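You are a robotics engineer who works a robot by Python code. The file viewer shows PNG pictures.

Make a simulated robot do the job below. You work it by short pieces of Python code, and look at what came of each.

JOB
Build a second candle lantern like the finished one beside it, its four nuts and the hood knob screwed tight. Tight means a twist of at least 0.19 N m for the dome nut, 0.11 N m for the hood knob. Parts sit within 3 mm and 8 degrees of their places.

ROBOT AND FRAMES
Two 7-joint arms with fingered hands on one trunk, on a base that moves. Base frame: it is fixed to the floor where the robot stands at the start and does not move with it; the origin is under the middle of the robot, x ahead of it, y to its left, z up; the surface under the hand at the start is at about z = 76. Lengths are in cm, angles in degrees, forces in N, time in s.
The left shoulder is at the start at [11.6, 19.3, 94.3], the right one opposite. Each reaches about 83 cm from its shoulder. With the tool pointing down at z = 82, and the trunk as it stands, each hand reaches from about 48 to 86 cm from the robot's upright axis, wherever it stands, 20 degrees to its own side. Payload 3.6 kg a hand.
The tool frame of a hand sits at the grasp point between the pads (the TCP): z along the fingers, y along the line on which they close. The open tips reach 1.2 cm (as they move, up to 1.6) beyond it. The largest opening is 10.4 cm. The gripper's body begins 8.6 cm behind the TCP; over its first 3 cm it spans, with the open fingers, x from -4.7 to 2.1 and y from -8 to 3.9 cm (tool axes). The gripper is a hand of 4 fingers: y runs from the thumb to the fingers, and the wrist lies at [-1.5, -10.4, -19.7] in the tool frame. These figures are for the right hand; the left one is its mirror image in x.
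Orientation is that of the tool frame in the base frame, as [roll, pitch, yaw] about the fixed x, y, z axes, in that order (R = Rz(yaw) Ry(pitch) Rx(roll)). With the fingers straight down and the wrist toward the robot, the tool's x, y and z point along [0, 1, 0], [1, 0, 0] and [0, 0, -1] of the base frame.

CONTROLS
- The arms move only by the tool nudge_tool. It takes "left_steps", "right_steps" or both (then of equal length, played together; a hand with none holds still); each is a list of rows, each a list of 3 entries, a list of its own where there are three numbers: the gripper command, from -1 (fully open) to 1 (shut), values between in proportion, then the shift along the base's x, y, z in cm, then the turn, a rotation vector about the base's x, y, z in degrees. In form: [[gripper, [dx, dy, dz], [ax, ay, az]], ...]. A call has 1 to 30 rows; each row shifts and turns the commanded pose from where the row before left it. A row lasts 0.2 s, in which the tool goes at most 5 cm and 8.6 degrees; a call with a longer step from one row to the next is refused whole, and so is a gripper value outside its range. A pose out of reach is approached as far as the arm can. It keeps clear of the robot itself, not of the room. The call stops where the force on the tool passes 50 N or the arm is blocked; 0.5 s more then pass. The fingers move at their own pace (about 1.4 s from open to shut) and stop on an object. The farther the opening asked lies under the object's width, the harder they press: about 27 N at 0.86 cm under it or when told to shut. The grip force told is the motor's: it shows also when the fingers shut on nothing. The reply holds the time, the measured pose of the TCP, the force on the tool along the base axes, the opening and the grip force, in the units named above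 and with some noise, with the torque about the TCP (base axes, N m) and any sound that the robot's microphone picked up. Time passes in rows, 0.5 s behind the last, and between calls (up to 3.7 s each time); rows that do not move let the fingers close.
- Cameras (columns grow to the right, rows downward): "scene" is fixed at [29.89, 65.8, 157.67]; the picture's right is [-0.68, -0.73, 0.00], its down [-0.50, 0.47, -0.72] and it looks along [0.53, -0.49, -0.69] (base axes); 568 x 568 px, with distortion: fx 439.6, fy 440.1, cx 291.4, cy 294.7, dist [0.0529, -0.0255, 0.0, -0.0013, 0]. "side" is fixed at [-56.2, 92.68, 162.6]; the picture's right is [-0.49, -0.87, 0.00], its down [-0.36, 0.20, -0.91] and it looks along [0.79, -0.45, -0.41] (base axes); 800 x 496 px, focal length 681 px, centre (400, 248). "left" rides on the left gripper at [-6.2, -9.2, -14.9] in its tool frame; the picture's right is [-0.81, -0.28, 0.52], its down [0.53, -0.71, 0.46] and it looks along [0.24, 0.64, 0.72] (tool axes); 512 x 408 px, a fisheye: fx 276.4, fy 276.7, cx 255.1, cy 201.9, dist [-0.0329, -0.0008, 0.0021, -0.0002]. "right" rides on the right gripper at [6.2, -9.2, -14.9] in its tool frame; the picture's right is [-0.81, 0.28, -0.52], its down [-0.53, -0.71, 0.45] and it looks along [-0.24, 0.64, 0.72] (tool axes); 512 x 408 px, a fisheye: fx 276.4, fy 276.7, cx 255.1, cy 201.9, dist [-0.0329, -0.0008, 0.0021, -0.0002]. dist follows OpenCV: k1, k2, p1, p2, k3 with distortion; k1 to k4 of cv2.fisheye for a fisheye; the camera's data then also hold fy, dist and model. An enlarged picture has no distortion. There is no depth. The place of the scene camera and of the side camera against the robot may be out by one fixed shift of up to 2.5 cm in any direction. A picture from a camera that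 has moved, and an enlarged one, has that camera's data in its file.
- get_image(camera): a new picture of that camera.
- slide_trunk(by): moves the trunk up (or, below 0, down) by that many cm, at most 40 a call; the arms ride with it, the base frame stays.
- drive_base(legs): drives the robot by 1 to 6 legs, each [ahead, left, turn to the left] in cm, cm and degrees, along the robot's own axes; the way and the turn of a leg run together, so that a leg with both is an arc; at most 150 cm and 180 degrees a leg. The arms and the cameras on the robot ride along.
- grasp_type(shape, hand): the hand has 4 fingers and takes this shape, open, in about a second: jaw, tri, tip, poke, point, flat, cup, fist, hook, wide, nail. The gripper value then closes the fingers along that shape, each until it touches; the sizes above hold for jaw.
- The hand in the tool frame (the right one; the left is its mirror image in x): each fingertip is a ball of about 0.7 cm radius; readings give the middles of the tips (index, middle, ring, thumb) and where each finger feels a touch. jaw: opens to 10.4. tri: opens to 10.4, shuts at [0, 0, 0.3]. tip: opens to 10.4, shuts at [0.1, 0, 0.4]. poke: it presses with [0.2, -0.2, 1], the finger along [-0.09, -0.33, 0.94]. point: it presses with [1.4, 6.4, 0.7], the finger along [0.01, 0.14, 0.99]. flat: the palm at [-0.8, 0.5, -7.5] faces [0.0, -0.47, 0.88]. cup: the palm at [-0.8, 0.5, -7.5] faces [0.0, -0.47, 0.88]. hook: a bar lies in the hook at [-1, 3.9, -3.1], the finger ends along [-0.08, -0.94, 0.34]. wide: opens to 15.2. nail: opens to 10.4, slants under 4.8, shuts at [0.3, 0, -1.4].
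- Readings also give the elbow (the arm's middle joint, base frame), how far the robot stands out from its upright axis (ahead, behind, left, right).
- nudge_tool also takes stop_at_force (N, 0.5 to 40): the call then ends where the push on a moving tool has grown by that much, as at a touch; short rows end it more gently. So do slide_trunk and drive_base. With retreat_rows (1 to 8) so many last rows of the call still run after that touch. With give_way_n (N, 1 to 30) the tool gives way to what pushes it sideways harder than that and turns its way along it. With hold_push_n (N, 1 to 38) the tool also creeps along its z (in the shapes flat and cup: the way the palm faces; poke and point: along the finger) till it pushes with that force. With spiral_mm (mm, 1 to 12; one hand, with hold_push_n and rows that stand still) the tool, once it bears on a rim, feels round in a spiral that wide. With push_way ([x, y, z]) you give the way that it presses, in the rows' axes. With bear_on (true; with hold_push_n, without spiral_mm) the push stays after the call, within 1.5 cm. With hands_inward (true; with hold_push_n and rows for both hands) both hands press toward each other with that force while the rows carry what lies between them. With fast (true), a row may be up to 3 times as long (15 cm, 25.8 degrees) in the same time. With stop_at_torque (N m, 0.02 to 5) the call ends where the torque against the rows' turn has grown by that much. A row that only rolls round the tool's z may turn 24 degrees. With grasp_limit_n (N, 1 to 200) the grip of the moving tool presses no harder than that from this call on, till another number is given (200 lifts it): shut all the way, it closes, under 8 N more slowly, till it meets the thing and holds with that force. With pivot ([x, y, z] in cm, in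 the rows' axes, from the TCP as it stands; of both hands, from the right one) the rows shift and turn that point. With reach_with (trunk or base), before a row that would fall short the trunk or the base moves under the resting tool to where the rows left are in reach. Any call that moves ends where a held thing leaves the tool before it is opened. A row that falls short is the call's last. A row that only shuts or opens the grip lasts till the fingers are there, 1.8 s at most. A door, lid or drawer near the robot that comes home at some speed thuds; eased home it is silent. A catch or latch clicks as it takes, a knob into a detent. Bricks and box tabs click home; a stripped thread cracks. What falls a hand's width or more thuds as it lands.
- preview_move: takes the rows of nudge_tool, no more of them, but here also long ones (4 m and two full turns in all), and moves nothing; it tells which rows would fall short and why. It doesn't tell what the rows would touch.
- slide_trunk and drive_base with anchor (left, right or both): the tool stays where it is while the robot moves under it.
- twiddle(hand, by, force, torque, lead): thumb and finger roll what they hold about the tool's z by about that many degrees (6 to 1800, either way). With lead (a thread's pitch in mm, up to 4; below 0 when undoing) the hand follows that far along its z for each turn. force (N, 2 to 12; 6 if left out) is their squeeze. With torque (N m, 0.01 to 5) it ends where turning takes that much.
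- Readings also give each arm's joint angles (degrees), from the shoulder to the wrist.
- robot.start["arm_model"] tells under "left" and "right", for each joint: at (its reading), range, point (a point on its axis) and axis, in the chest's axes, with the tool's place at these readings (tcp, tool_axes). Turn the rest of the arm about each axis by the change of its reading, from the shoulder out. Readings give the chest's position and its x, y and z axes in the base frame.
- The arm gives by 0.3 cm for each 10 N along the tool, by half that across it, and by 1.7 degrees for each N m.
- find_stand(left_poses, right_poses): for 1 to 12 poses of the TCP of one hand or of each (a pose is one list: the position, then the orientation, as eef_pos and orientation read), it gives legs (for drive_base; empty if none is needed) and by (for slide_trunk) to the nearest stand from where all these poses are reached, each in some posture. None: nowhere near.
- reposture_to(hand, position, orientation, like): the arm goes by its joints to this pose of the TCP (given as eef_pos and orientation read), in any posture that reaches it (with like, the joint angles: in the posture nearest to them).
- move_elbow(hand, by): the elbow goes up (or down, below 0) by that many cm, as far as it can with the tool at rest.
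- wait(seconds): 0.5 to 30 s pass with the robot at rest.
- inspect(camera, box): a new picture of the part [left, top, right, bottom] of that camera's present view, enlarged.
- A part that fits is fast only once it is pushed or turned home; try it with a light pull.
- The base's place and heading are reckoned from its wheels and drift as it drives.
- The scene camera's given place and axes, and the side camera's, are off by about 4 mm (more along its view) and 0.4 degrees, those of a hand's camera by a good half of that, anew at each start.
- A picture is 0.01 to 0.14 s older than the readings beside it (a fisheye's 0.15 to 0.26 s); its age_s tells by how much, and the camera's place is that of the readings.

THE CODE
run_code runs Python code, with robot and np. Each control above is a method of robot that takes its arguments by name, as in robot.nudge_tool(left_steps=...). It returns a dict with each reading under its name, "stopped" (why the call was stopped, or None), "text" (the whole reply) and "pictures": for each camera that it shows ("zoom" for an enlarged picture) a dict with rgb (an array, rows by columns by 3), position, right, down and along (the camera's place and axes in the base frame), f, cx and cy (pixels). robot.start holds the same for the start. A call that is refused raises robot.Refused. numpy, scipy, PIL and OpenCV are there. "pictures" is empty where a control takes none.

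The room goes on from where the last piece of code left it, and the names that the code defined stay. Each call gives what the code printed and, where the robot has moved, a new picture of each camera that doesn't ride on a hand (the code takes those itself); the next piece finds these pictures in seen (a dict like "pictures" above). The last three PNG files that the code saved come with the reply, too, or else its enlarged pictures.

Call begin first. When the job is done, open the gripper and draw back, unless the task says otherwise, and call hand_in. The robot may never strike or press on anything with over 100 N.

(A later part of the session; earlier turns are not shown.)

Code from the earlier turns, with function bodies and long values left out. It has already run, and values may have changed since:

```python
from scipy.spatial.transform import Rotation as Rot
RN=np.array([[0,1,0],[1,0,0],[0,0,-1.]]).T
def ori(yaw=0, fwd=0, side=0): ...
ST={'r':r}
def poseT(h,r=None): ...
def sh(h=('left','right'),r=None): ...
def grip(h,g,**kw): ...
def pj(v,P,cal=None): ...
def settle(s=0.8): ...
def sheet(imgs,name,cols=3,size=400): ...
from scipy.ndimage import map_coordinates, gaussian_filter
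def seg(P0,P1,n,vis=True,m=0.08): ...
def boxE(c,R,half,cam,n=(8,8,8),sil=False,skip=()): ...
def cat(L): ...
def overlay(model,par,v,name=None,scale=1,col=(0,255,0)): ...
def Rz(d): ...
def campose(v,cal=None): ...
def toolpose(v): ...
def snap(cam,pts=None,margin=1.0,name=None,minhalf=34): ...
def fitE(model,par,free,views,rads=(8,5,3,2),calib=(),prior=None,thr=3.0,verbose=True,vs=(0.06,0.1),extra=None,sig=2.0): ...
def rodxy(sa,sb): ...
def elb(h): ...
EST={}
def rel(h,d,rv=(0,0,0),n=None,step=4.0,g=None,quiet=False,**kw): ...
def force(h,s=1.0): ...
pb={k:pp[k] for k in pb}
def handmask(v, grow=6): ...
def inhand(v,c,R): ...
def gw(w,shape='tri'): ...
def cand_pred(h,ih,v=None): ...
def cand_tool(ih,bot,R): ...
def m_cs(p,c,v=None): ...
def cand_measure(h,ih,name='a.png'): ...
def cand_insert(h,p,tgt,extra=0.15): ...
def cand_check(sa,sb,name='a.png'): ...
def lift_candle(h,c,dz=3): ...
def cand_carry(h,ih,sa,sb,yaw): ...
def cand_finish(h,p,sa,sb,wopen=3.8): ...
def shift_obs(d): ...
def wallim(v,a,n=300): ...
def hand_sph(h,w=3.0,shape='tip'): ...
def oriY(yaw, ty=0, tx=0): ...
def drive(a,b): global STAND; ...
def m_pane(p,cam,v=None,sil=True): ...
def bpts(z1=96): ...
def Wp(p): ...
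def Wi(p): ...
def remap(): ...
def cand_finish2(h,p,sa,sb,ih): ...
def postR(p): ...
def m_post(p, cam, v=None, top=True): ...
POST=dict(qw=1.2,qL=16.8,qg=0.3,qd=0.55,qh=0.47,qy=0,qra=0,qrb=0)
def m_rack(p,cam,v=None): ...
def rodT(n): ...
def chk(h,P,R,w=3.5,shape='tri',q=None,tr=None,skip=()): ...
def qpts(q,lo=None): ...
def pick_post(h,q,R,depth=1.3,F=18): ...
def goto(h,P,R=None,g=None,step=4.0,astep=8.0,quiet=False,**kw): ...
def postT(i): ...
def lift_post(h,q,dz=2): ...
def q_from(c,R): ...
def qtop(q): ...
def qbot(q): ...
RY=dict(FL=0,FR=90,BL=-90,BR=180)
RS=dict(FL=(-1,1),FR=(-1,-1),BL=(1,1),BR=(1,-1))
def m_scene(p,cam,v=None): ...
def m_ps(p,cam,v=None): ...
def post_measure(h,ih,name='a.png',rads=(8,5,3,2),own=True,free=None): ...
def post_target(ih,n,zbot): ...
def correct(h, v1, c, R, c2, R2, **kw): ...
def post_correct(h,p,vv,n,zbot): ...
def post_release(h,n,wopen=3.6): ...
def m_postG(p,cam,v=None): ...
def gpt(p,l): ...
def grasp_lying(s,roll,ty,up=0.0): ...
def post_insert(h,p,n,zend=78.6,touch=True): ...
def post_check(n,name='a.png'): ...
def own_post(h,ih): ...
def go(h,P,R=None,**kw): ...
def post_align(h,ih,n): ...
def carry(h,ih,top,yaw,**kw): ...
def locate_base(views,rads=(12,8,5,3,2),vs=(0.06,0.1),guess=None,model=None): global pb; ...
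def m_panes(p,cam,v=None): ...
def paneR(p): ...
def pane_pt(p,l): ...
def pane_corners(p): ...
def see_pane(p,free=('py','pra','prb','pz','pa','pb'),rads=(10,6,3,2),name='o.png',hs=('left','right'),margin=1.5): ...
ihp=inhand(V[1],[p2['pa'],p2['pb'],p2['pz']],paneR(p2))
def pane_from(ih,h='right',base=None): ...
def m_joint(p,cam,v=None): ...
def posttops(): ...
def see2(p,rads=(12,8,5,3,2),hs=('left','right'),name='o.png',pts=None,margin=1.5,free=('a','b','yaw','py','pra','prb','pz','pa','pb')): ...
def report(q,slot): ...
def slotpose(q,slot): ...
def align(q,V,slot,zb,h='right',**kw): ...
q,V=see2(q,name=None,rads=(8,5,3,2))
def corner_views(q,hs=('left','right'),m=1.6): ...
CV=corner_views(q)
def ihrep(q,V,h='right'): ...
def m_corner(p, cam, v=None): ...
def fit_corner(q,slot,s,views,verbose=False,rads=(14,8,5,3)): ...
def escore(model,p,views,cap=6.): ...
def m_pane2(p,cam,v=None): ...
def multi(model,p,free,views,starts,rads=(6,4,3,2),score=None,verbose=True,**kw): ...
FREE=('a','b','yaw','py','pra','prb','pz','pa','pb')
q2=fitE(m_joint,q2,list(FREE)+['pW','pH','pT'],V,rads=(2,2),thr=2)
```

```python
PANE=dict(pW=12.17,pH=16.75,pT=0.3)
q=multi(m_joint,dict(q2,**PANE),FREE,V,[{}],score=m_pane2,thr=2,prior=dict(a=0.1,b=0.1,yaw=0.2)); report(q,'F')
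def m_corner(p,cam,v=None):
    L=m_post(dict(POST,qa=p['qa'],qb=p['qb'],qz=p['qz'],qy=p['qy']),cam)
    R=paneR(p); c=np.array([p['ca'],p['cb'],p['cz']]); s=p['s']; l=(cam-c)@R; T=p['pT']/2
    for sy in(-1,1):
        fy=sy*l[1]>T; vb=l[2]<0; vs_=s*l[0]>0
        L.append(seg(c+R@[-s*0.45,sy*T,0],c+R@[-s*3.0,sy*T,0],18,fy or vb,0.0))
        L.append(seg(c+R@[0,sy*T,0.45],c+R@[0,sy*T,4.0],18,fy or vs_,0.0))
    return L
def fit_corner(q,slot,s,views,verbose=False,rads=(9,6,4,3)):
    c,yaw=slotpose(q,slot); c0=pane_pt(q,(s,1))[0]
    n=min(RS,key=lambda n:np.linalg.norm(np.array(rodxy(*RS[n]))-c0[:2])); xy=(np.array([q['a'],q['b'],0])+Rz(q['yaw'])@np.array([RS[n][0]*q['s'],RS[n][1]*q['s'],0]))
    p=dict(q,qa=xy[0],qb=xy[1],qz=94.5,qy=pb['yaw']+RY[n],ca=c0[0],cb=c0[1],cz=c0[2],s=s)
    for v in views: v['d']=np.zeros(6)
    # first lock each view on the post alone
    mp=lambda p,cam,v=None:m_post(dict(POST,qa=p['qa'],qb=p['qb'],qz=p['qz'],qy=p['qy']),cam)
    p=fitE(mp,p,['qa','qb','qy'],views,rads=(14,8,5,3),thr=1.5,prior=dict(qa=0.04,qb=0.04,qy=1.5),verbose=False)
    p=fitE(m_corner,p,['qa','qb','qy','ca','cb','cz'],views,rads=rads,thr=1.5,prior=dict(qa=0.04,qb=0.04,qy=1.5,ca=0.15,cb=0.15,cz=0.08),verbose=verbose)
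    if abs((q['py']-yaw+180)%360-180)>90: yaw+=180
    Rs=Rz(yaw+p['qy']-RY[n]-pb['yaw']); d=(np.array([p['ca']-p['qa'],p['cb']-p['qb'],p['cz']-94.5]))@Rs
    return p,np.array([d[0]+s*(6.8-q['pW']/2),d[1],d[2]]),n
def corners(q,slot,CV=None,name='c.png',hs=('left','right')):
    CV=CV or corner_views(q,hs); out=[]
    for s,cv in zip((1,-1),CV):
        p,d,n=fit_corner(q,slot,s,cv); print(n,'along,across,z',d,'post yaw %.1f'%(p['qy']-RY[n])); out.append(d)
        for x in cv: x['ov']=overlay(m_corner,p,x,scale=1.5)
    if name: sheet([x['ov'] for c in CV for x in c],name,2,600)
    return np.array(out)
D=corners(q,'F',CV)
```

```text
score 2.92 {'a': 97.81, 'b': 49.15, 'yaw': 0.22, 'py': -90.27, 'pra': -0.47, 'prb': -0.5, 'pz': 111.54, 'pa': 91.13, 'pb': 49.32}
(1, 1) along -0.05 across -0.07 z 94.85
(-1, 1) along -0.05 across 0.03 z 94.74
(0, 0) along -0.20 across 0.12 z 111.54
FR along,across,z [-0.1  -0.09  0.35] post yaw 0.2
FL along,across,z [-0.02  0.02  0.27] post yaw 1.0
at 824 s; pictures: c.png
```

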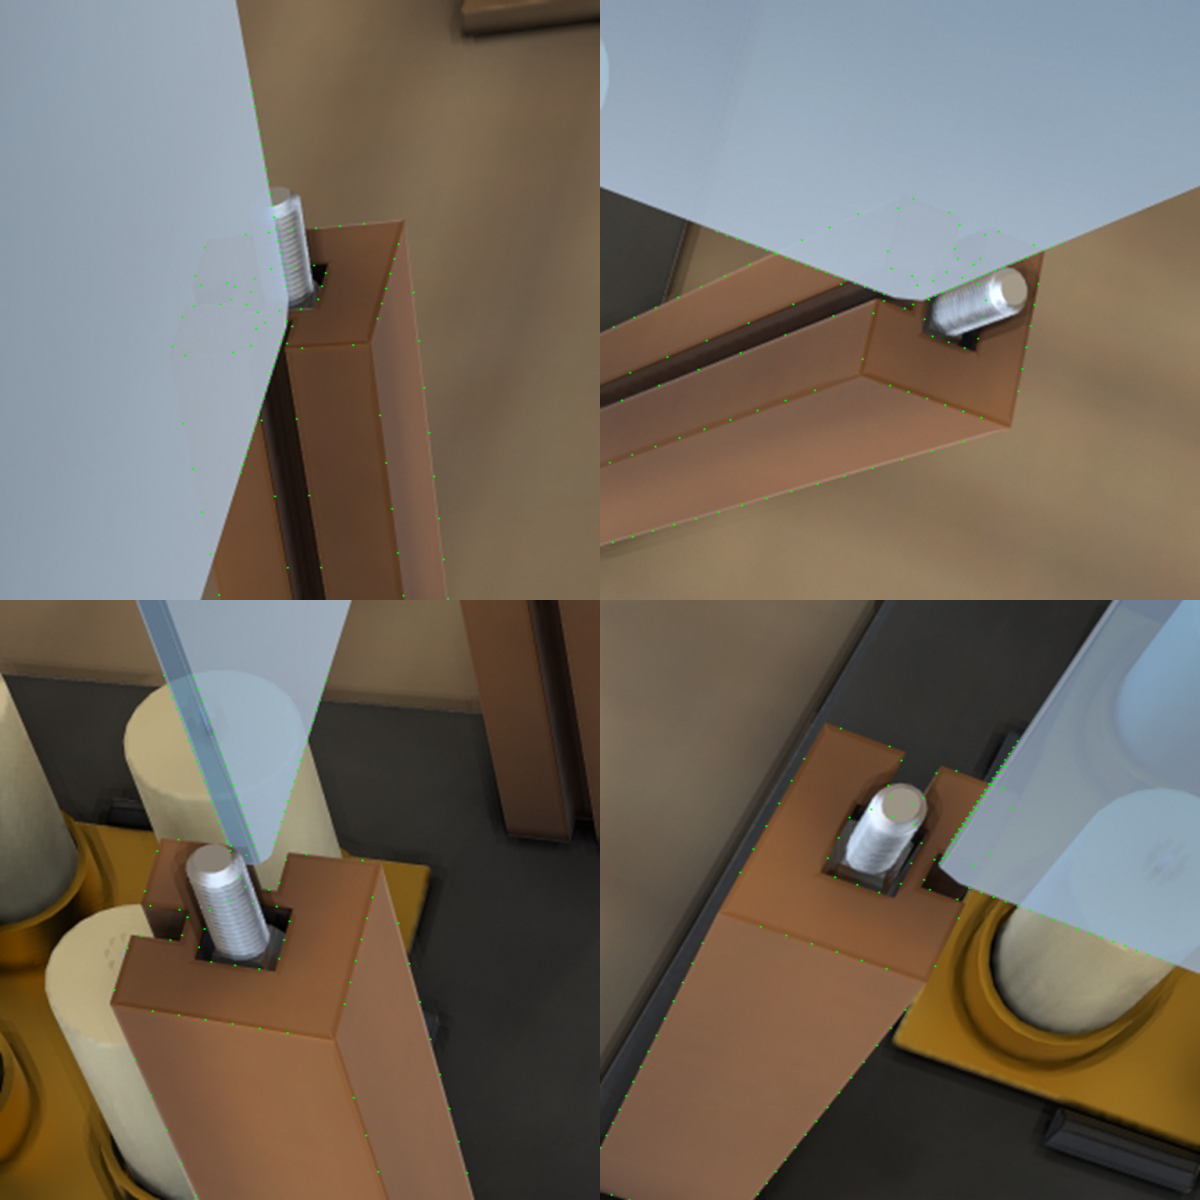

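```python
def steer(q,D,dz,h='right',n=2,**kw):
    R=Rz(q['py']); d=-R@np.array([D[:,0].mean(),D[:,1].mean(),0])+[0,0,dz]
    dy=-np.degrees((D[0,1]-D[1,1])/q['pW']); print('steer',d,dy)
    r=rel(h,d,[0,0,dy],n=n,quiet=True,**kw); settle(0.6)
    return dict(q,pa=q['pa']+d[0],pb=q['pb']+d[1],pz=q['pz']+d[2],py=q['py']+dy)
def see3(q,name=None,hs=('left','right'),starts=None,pts=None):
    pts=np.vstack([pane_corners(q),posttops()]) if pts is None else pts
    V=[handmask(snap(h,pts,1.5)) for h in hs]
    p=dict(pb); p.update({k:q[k] for k in ('pW','pH','pT','py','pra','prb','pz','pa','pb')})
    p=fitE(m_scene,p,['a','b','yaw'],V,rads=(8,5,3),prior=dict(a=0.1,b=0.1,yaw=0.2),verbose=False)
    p=multi(m_joint,p,FREE,V,starts or [{},dict(py=-2),dict(py=2),dict(pra=0.8),dict(pra=-0.8)],score=m_pane2,thr=2,prior=dict(a=0.1,b=0.1,yaw=0.2))
    if name: sheet([overlay(m_joint,p,x,scale=2) for x in V],name,2,700)
    return p,V
q=steer(q,D,-0.1)
q,V=see3(q); report(q,'F'); D=corners(q,'F')
```

```text
steer [ 0.03 -0.06 -0.1 ] 0.5390086127676915
score 2.96 {'a': 97.83, 'b': 49.09, 'yaw': 0.17, 'py': -89.85, 'pra': -0.44, 'prb': -0.37, 'pz': 111.41, 'pa': 91.17, 'pb': 49.15}
(1, 1) along 0.03 across 0.01 z 94.70
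(-1, 1) along 0.03 across 0.01 z 94.62
(0, 0) along -0.08 across 0.14 z 111.41
FR along,across,z [0.02 0.01 0.16] post yaw 0.3
FL along,across,z [0.06 0.01 0.15] post yaw 0.9
at 826 s; pictures: scene, side, c.png
```

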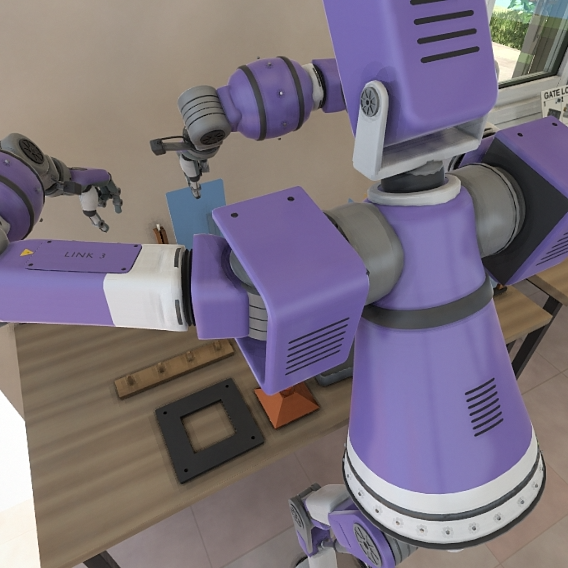

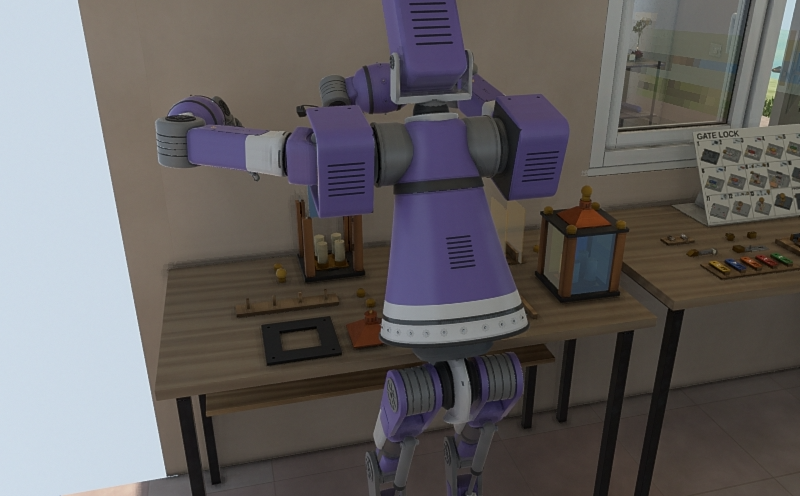

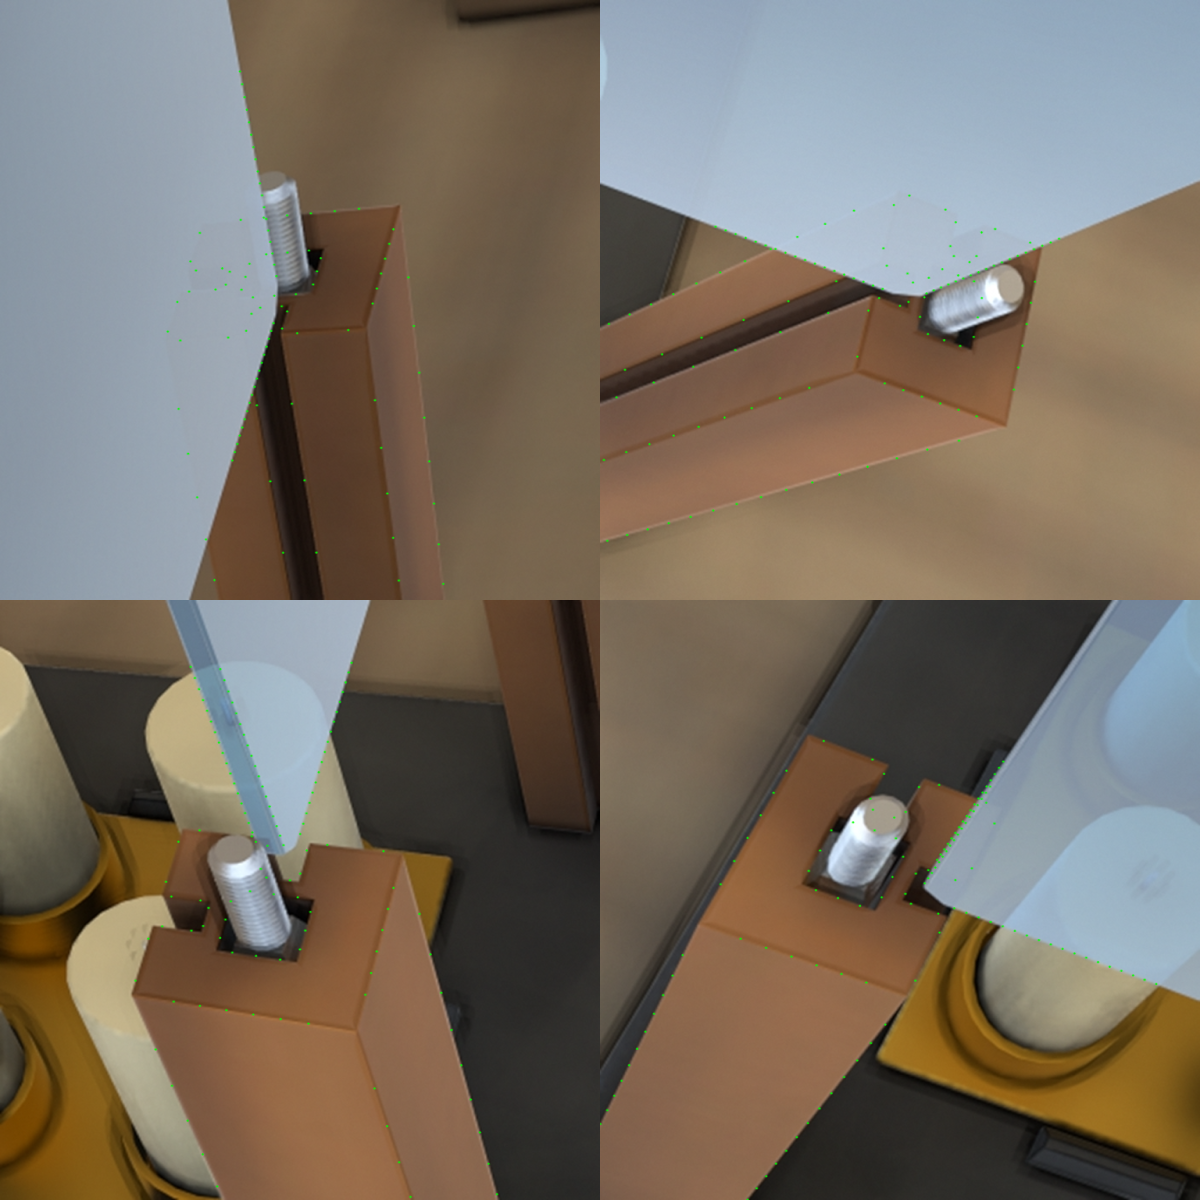

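```python
r=rel('right',[0,0,-1.2],n=12,stop_at_force=2.0); print(force('right'))
q['pz']-=1.2
CV=[[snap(h,[[*rodxy(*RS[n]),94.7]],1.8) for h in('left','right')] for n in('FR','FL')]
sheet([x['rgb'] for c in CV for x in c],'c.png',2,500)
```

```text
right t=829 stop None T [ 91.2   49.11 109.12] rv [-0.9 -3.7 -5.2] F [ 0.3 -0.5 -0.7] M [-0.01  0.01  0.01] w 0.02 f 14.2 j [121  -2 -97  86  61 -86  94]
(array([-0.79, -0.93, -1.2 ]), array([-0.01, -0.  ,  0.01]))
at 830 s; pictures: scene, side, c.png
```

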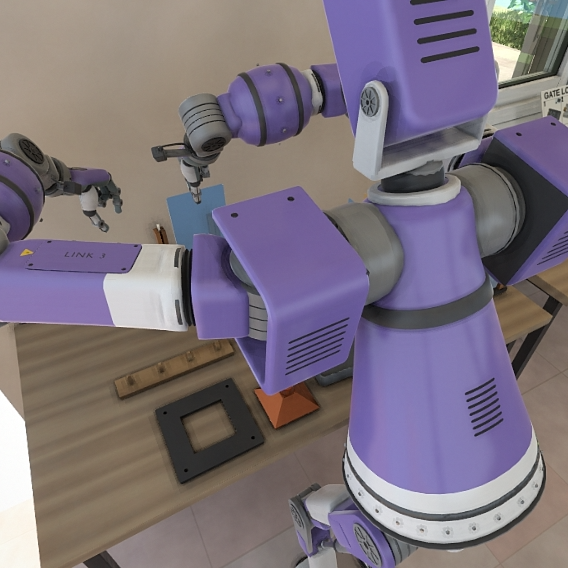

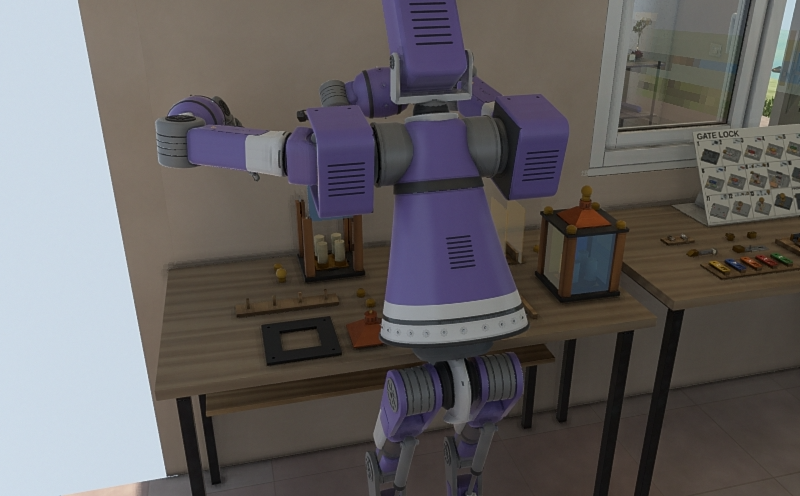

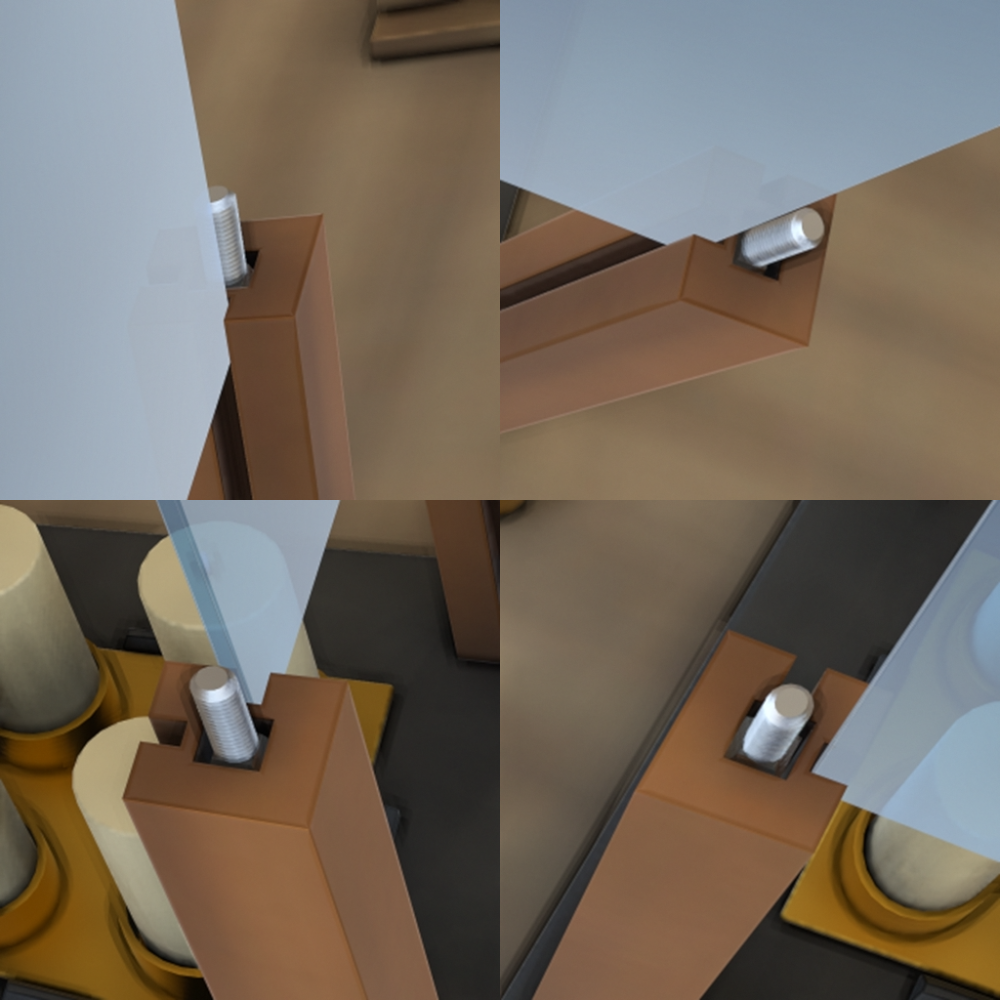

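```python
r=rel('right',[-0.12,-0.05,-4],n=10,stop_at_force=3.5)
if not r['stopped']:
    r=rel('right',[0,0,-11.3],n=25,stop_at_force=3.5)
print(force('right'))
```

```text
right t=832 stop None T [ 90.99  49.18 105.09] rv [-0.9 -3.7 -5.3] F [ 0.9  0.3 -1.7] M [0.01 0.03 0.01] w 0.02 f 13.8 j [115  -2 -97  86  55 -87  96]
right t=838 stop None T [91.1  49.21 93.91] rv [-0.9 -3.7 -5.3] F [-0.5 -0.5 -1.3] M [-0.01  0.02 -0.01] w 0.02 f 13.8 j [ 94  -2 -94  82  34 -86  93]
(array([ 0.15, -0.17, -1.8 ]), array([ 0.01, -0.01, -0.04]))
at 839 s; pictures: scene, side
```

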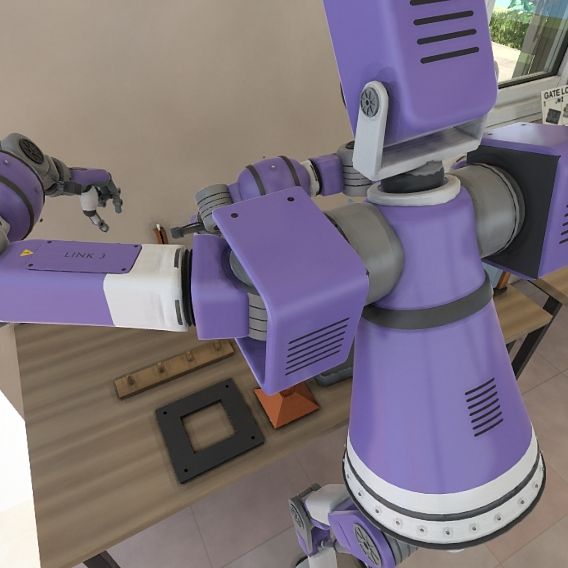

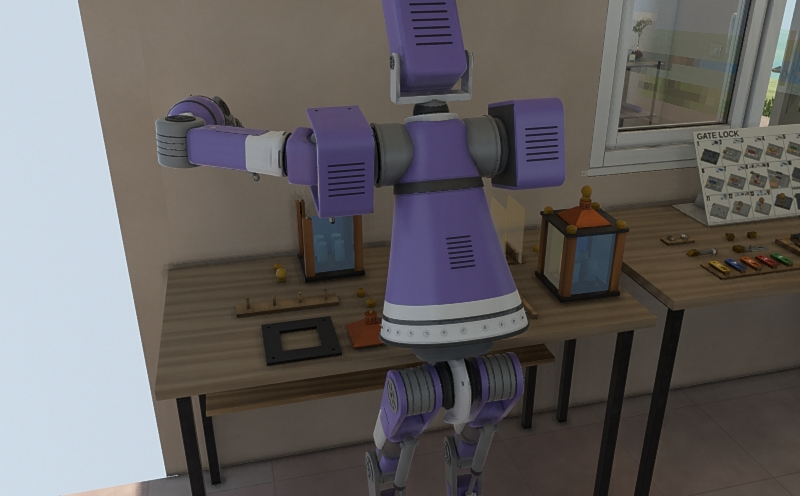

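```python
r=rel('right',[0,0,-1.1],n=11,stop_at_force=2.5); print(force('right'))
print(poseT('right')[0])
if r['stopped'] or poseT('right')[0][2]<93.3:
    grip('right',gw(1.8)); settle(0.5); sh('right')
    rel('right',[0,0,8],step=1.5)
    pts=np.vstack([posttops(),posttops()-[0,0,17]])
    V=[snap(h,pts,1.5) for h in('left','right')]
    sheet([x['rgb'] for x in V],'o.png',2,700)
```

```text
right t=841 stop stopped in row 10 (right hand): the force on the tool changed by as much as was asked; the commanded pose now lies on the row's line, as far along as the tool got T [90.89 49.13 93.18] rv [-0.8 -3.7 -5.3] F [-0.3  0.2 -0.6] M [-0.02 -0.01  0.01] w 0.02 f 13.9 j [ 92  -2 -92  82  32 -87  92]
(array([-0.56,  0.17,  0.2 ]), array([-0.  , -0.02,  0.01]))
[90.91 49.13 93.18]
right t=844 stop None T [90.91 49.13 93.17] rv [-0.8 -3.7 -5.3] F [-0.2 -0.7  0. ] M [0.01 0.   0.02] w 2.06 f 0.0 j [ 92  -2 -92  82  32 -87  92]
right t=846 stop None T [ 90.98  49.06 101.21] rv [-0.8 -3.7 -5.3] F [ 1.1  0.1 -0.4] M [ 0.01 -0.02 -0.03] w 2.05 f 0.1 j [ 99  -1 -86  86  38 -94  88]
at 846 s; pictures: scene, side, o.png
```

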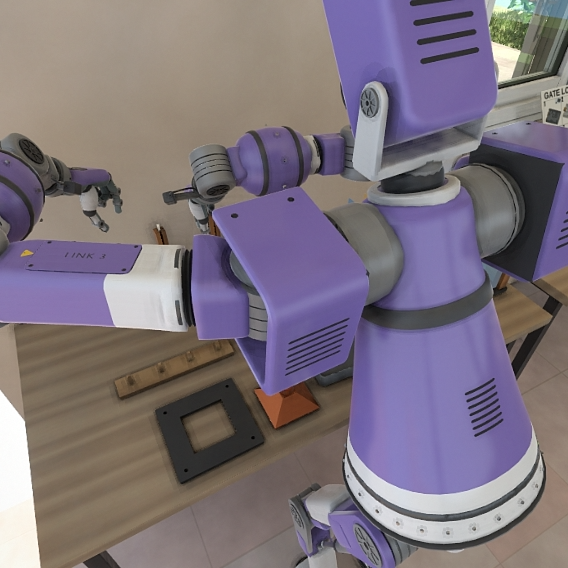

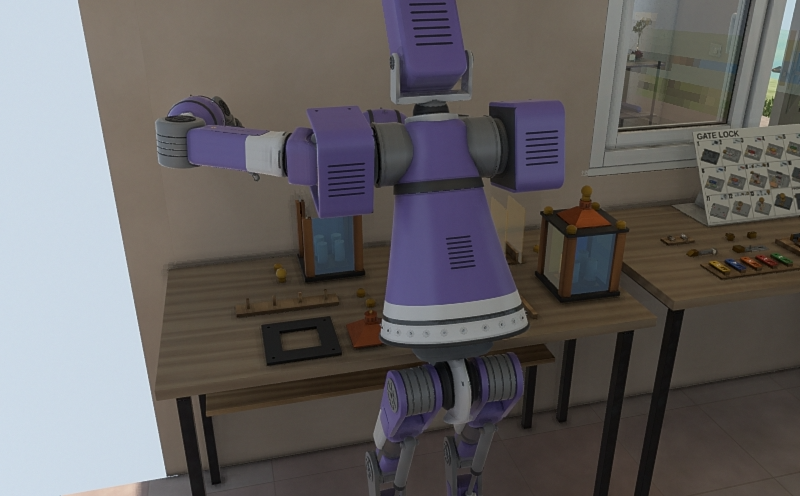

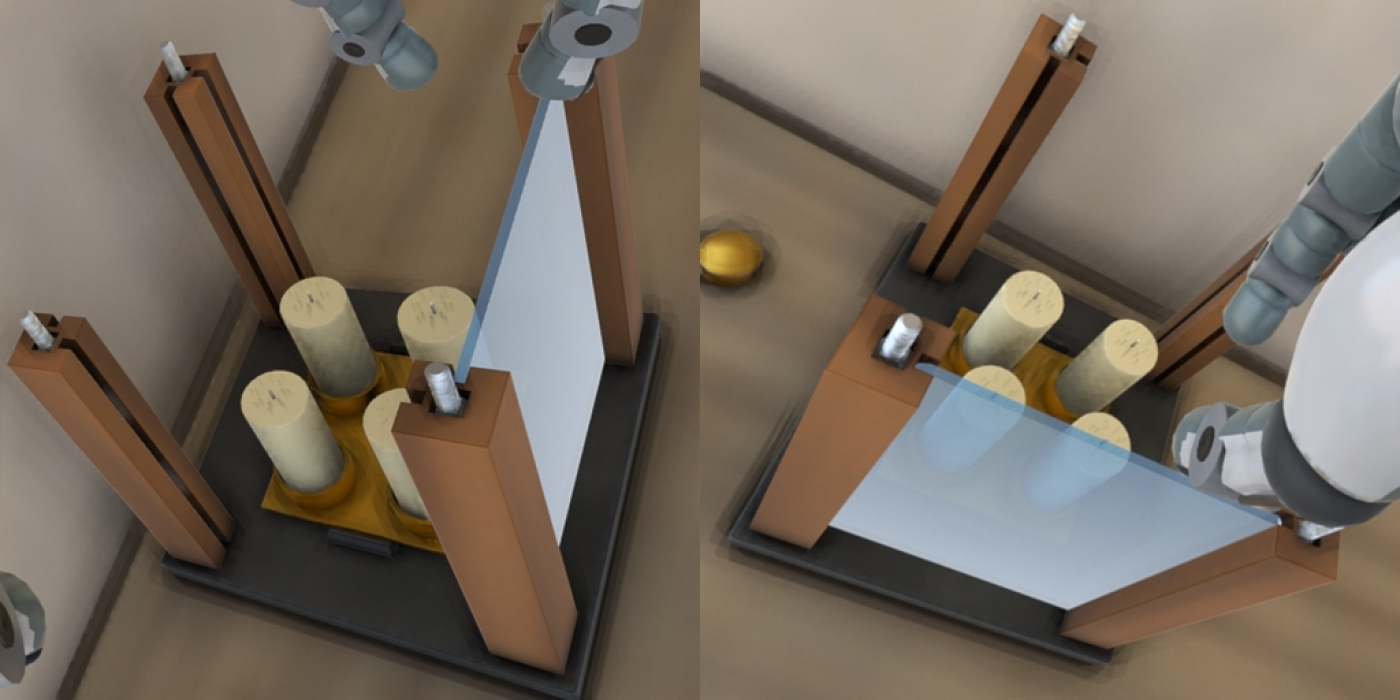

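```python
for ty in (0,-8,-14,-20):
    R=oriY(85,ty,0); print('ty',ty)
    for nm,P in [('pick2',[90.1,0.8,92.3]),('pick3',[90.1,-4.4,92.3]),('Lhi',[97.8,55.9,113]),('Llo',[97.8,55.9,93.1]),('Rhi',[97.8,42.3,113]),('Rlo',[97.8,42.3,93.1])]:
        print('  ',nm,chk('right',P,R,0.3,'tip',skip=('panes',)))
```

```text
ty 0
   pick2 (0.01, [93, 56, -86, 58, 125, -75, -93], [(5.3, 'modeltop', 36), (9.9, 'modelhood', 36), (11.0, 'model', 8)])
   pick3 (0.01, [93, 53, -85, 43, 127, -83, -103], [(5.4, 'modeltop', 36), (10.0, 'modelhood', 36), (10.8, 'model', 8)])
   Lhi (1.31, [118, -21, -89, 15, 122, -70, -52], [(6.1, 'wall', 6), (16.6, 'rodBL', 24), (16.6, 'rodFL', 24)])
   Llo (1.79, [97, -21, -90, 14, 114, -54, -62], [(2.3, 'rodBL', 31), (4.6, 'rodFL', 22), (6.1, 'wall', 6)])
   Rhi (0.0, [110, 6, -69, 48, 101, -79, -44], [(6.0, 'wall', 6), (16.6, 'rodFR', 24), (16.7, 'rodBR', 24)])
   Rlo (0.0, [94, 5, -81, 44, 104, -61, -57], [(2.3, 'rodBR', 31), (4.6, 'rodFR', 22), (6.0, 'wall', 6)])
ty -8
   pick2 (0.01, [95, 62, -91, 69, 128, -64, -96], [(4.2, 'modeltop', 36), (9.2, 'modelhood', 0), (9.3, 'model', 0)])
   pick3 (0.0, [94, 61, -90, 57, 130, -71, -105], [(4.3, 'modeltop', 36), (9.2, 'modelhood', 0), (9.3, 'model', 0)])
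   Lhi (0.01, [114, -19, -69, 24, 94, -70, -48], [(8.3, 'wall', 11), (16.6, 'rodBL', 24), (16.6, 'rodFL', 24)])
   Llo (0.26, [97, -21, -87, 17, 106, -51, -62], [(2.8, 'rodBL', 31), (3.9, 'rodFL', 8), (7.0, 'cb', 23)])
   Rhi (0.0, [110, 11, -73, 61, 98, -71, -40], [(8.2, 'wall', 11), (16.6, 'rodBR', 24), (16.6, 'rodFR', 24)])
   Rlo (0.0, [96, 11, -88, 58, 101, -50, -50], [(2.8, 'rodBR', 31), (3.9, 'rodFR', 8), (6.9, 'cb', 24)])
ty -14
   pick2 (0.0, [97, 66, -96, 75, 130, -56, -99], [(3.8, 'modeltop', 36), (7.5, 'modelhood', 0), (8.0, 'model', 0)])
   pick3 (0.0, [95, 66, -94, 64, 133, -63, -108], [(3.9, 'modeltop', 36), (7.5, 'modelhood', 0), (8.0, 'model', 0)])
   Lhi (0.01, [113, -12, -73, 41, 90, -65, -39], [(9.1, 'wall', 31), (16.6, 'rodBL', 24), (16.6, 'rodFL', 24)])
   Llo (0.0, [96, -13, -88, 35, 94, -45, -49], [(3.2, 'rodBL', 31), (3.4, 'rodFL', 8), (7.0, 'cb', 23)])
   Rhi (0.01, [111, 14, -76, 69, 95, -65, -37], [(9.0, 'wall', 31), (16.6, 'rodBR', 24), (16.6, 'rodFR', 24)])
   Rlo (0.01, [99, 14, -95, 66, 98, -41, -45], [(3.2, 'rodBR', 31), (3.3, 'rodFR', 8), (6.9, 'cb', 24)])
ty -20
   pick2 (0.01, [100, 69, -102, 81, 132, -48, -104], [(3.7, 'modeltop', 36), (5.7, 'modelhood', 0), (6.7, 'model', 0)])
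   pick3 (0.0, [98, 69, -99, 71, 137, -55, -113], [(3.3, 'modeltop', 36), (5.7, 'modelhood', 0), (6.7, 'model', 0)])
   Lhi (0.01, [113, -8, -78, 52, 86, -60, -33], [(9.5, 'wall', 31), (16.6, 'rodBL', 24), (16.6, 'rodFL', 24)])
   Llo (0.01, [98, -9, -96, 46, 89, -38, -38], [(2.8, 'rodFL', 8), (3.6, 'rodBL', 31), (7.0, 'cb', 23)])
   Rhi (0.0, [113, 17, -80, 76, 91, -60, -34], [(9.4, 'wall', 31), (16.6, 'rodBR', 24), (16.6, 'rodFR', 24)])
   Rlo (0.0, [104, 15, -105, 73, 93, -31, -37], [(2.8, 'rodFR', 8), (3.6, 'rodBR', 31), (6.9, 'cb', 24)])
at 846 s; pictures: none, as the robot has not moved
```

```python
go('right',[90,44,108],None)
go('right',[90,28,108],oriY(45,-7)); go('right',[90,12,106],oriY(85,-14),g=gw(2.6)); go('right',[90.1,0.8,104],oriY(85,-14)); print(elb('right'))
print(chk('right',[90.1,0.8,97],oriY(85,-14),2.6,'tip'))
go('right',[90.1,0.8,97],oriY(85,-14)); settle(); sh('right'); print(elb('right'), Wp([68.5,-13,105.5]))
def rack_fit(b,name='o.png'):
    p=dict(PANE,py=-0.4,pra=0,prb=0,pz=93.5,pa=90.1,pb=b,rack=1)
    v=handmask(snap('right',pane_corners(p),1.2))
    p=multi(m_pane2,p,['pa','pb','py','pra'],[v],[dict(pb=x,pa=y) for x in(-0.3,0,0.3) for y in(-0.3,0,0.3)],rads=(10,6,4,3,2),thr=2,prior=dict(py=1,pra=1.5,pa=0.5,pb=0.5))
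    overlay(m_pane2,p,v,name,scale=1.5); return p
pk=rack_fit(0.8)
```

```text
[ 56.89 -11.25 121.14]
(0.0, [85, 67, -69, 79, 117, -66, -89], [(2.4, 'panes', 24), (5.3, 'modeltop', 36), (11.1, 'model', 8)])
right t=853 stop None T [90.06  0.97 97.01] rv [-11.2 -10.5  84.8] F [ 0.2 -0.4 -0.1] M [ 0.03 -0.04  0.  ] w 2.74 f 0.1 j [ 85  67 -70  78 118 -66 -90]
[ 57.31 -10.8  119.46] [ 68.29 -13.47 105.5 ]
score 3.19 {'pa': 89.99, 'pb': 1.13, 'py': -0.66, 'pra': -0.07}
at 853 s; pictures: scene, side, o.png
```

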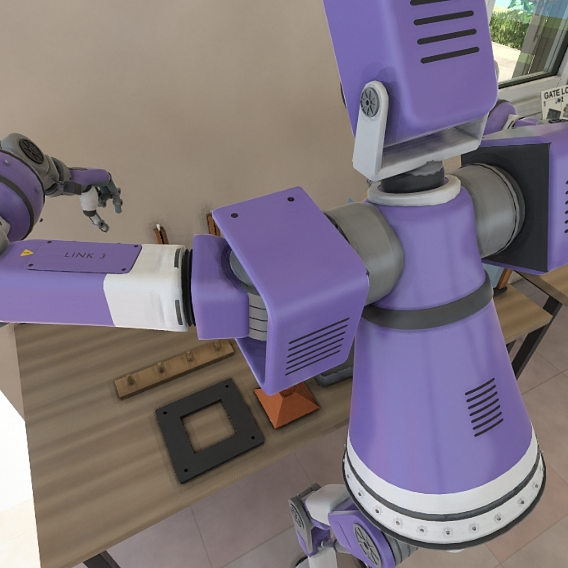

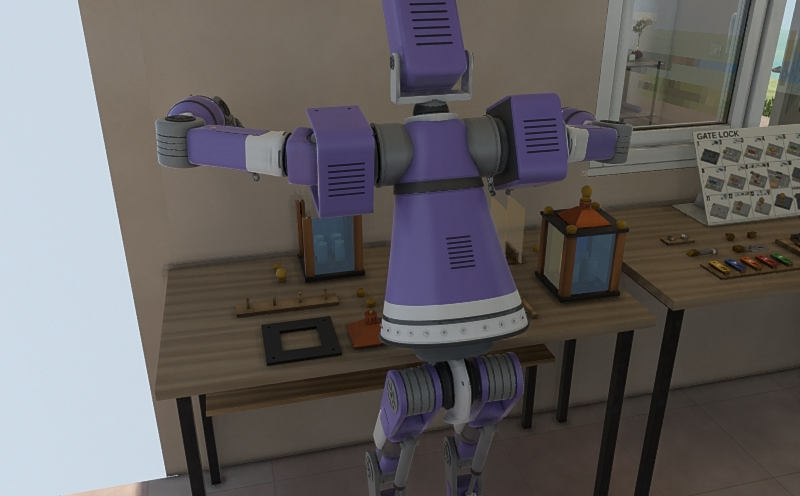

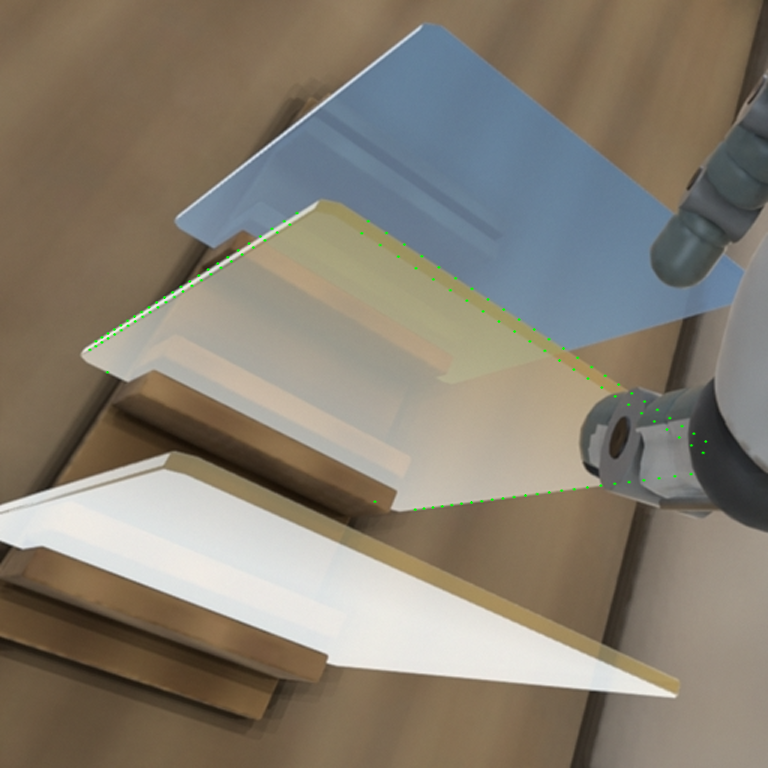

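```python
def pick_pane(pk,ty):
    R=oriY(84.6+pk['py'],ty); P=np.array([pk['pa'],pk['pb'],92.3]); off=R@np.array([0.08,0.12,0.37]); P[:2]-=off[:2]
    go('right',P+[0,0,3],R); go('right',P,R,step=1,stop_at_force=4)
    grip('right',gw(1.0)); grip('right',1,grasp_limit_n=14); settle(); sh('right'); print(elb('right'))
    own=snap('right'); ih=inhand(own,[pk['pa'],pk['pb'],pk['pz']],paneR(pk))
    r=rel('right',[0,0,5],step=0.5,quiet=True,stop_at_force=6); print(r['stopped'],force('right'))
    p=pane_from(ih); v=handmask(snap('right',pane_corners(p),2.0))
    ms=lambda p,cam,v=None:m_pane2(p,cam,v)
    p=multi(m_pane2,p,['pa','pb','pz','py','pra','prb'],[v],[dict(pra=x,py=y) for x in(-3.5,-2,-0.7,0.7) for y in(-2,0,2)],rads=(10,6,4,3,2),thr=2,prior=dict(pa=0.1,pb=0.1,pz=0.06,py=3,pra=3,prb=2))
    overlay(m_pane2,p,v,'o.png',scale=1.5)
    return inhand(v,[p['pa'],p['pb'],p['pz']],paneR(p))
ihp=pick_pane(pk,-14); print(ihp[0])
print(chk('left',[84,70,104],ori(-15),3.8,'tip'))
```

```text
right t=858 stop None T [89.99  1.   92.31] rv [-11.4 -10.3  83.6] F [1.6 0.7 2. ] M [ 0.03 -0.02 -0.02] w 0.83 f 14.4 j [ 79  66 -70  76 118 -61 -94]
[ 57.26 -10.45 117.64]
None (array([-1.29,  0.6 , -1.5 ]), array([-0.02,  0.01, -0.02]))
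score 2.56 {'pa': 89.96, 'pb': 1.11, 'pz': 98.54, 'py': -10.84, 'pra': -2.83, 'prb': -0.2}
[-0.31  0.05 -1.23]
(0.0, [127, 89, -109, 119, 78, -53, 20], [(13.8, 'rodFL', 24), (20.9, 'rodBL', 25), (21.0, 'wall', 26)])
at 862 s; pictures: scene, side, o.png
```

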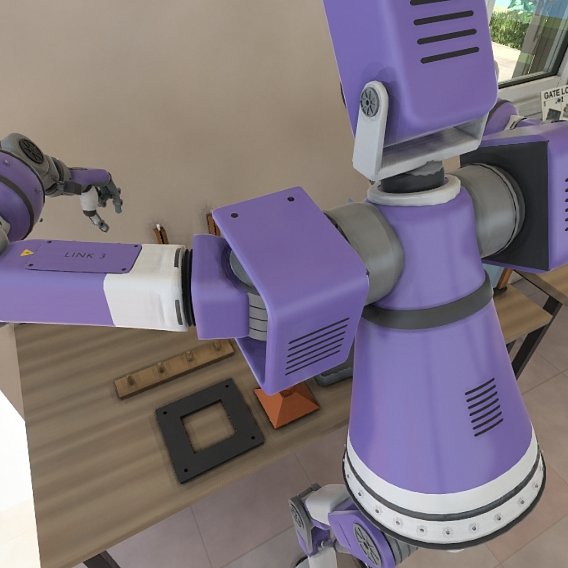

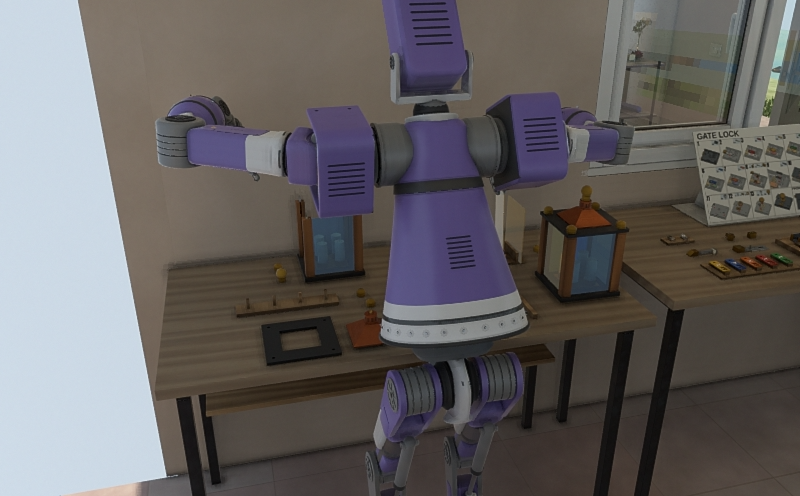

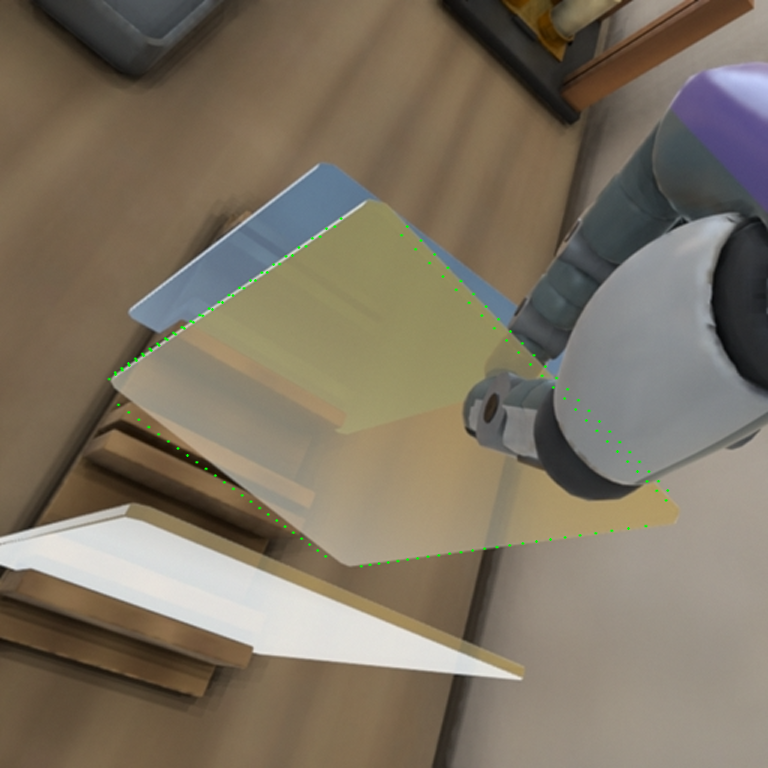

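```python
settle(0.5); print('\n'.join(l for l in ST['r']['text'].split('\n') if l.startswith('right') or 'touch' in l))
P=poseT('right')[0]
a=snap('left',[P],4.5); b=snap('right',[P],3.5)
sheet([a['rgb'],b['rgb']],'o.png',2,700)
```

```text
right_eef_pos: [87.27, -21.48, 97.38]
right_orientation: [-180.0, 14.0, 159.7]
right_contact_force: [0.5, -0.3, -1.4]
right_mean force: [0.41, 0.2, -1.24]
right_moment: [0.0, -0.01, 0.02]
right_gripper_width: 0.61
right_finger_force: 14.0
right_shape: tip
right_fingertips: [[0.1, 0.62, 0.27], [-0.85, -0.23, -5.74], [-2.45, -0.37, -6.66], [0.2, -0.61, 0.34]]
right_touch: [[0.24, 0.18, 0.26], -, -, [0.18, -0.15, 0.22]]
right_joint angles: [83.4, 67.9, -67.9, 79.6, 116.2, -66.2, -88.2]
right_elbow: [52.27, -25.01, 119.49]
at 862 s; pictures: scene, side, o.png
```

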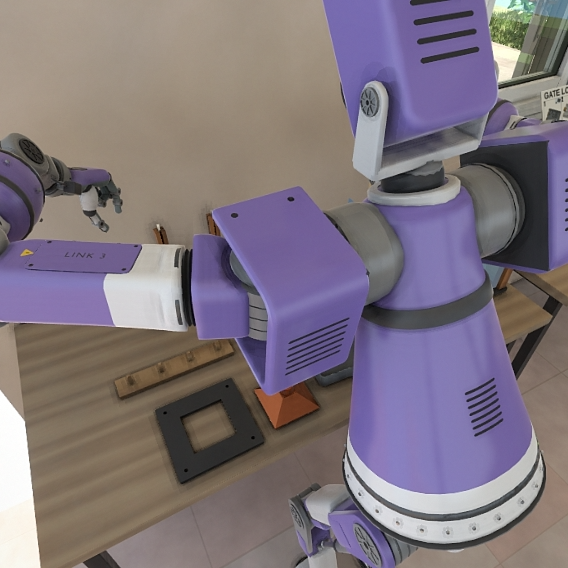

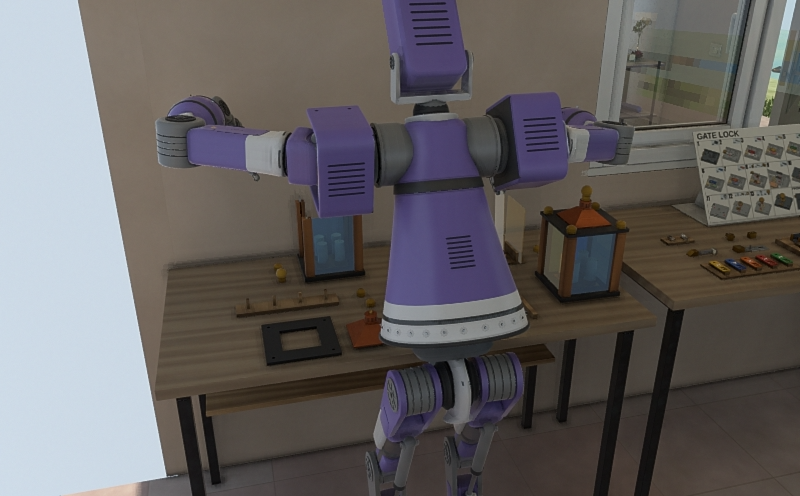

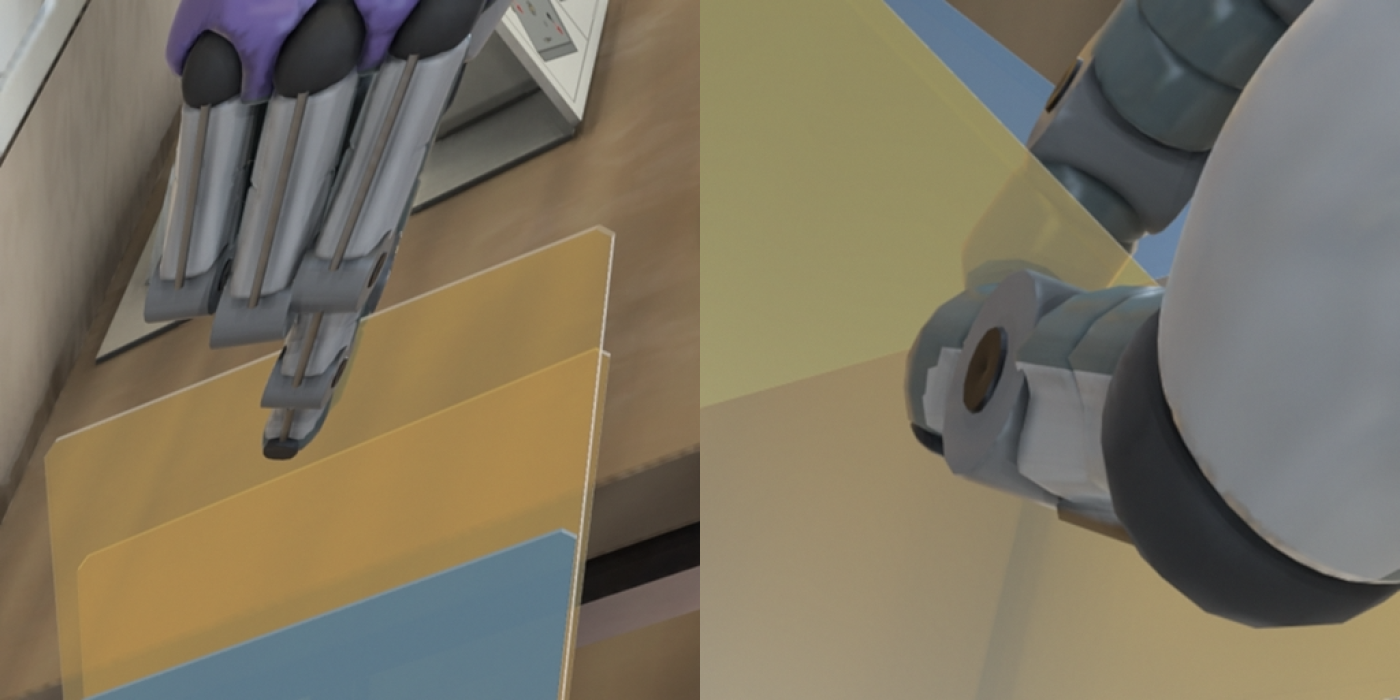

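```python
rel('right',[0,0,15],step=1,quiet=True,stop_at_force=5); settle(); sh('right')
def own_fit(ih,hs=('right',),name='o.png',ys=(-4,-2,0,2,4),rs=(-2,-1,0,1,2)):
    p=pane_from(ih); V=[handmask(snap(h,pane_corners(p),2.0)) for h in hs]
    p=multi(m_pane2,p,['pa','pb','pz','py','pra','prb'],V,[dict(pra=x,py=y) for x in rs for y in ys],rads=(10,6,4,3,2),thr=2,prior=dict(pa=0.2,pb=0.2,pz=0.1,py=3,pra=3,prb=2))
    if name: sheet([overlay(m_pane2,p,x,scale=2) for x in V],name,2,700)
    return inhand(V[hs.index('right')],[p['pa'],p['pb'],p['pz']],paneR(p))
ihp=own_fit(ihp,('left','right')); print(ihp[0], ST['r']['right_fingertips'], ST['r'].get('right_touch'))
```

```text
right t=870 stop None T [ 89.9    0.93 112.32] rv [-11.4 -10.3  83.7] F [ 0.4 -0.3 -1.4] M [ 0.02 -0.03  0.03] w 0.58 f 14.6 j [101  68 -64  80 115 -84 -76]
score 2.71 {'pa': 89.99, 'pb': 1.19, 'pz': 113.56, 'py': -6.67, 'pra': -3.71, 'prb': -0.25}
[-0.36  0.28 -1.22] [[0.23, 0.57, 0.28], [-0.85, -0.23, -5.74], [-2.45, -0.37, -6.66], [0.14, -0.57, 0.16]] [[0.22, 0.23, 0.37], None, None, [0.11, -0.08, 0.14]]
at 870 s; pictures: scene, side, o.png
```

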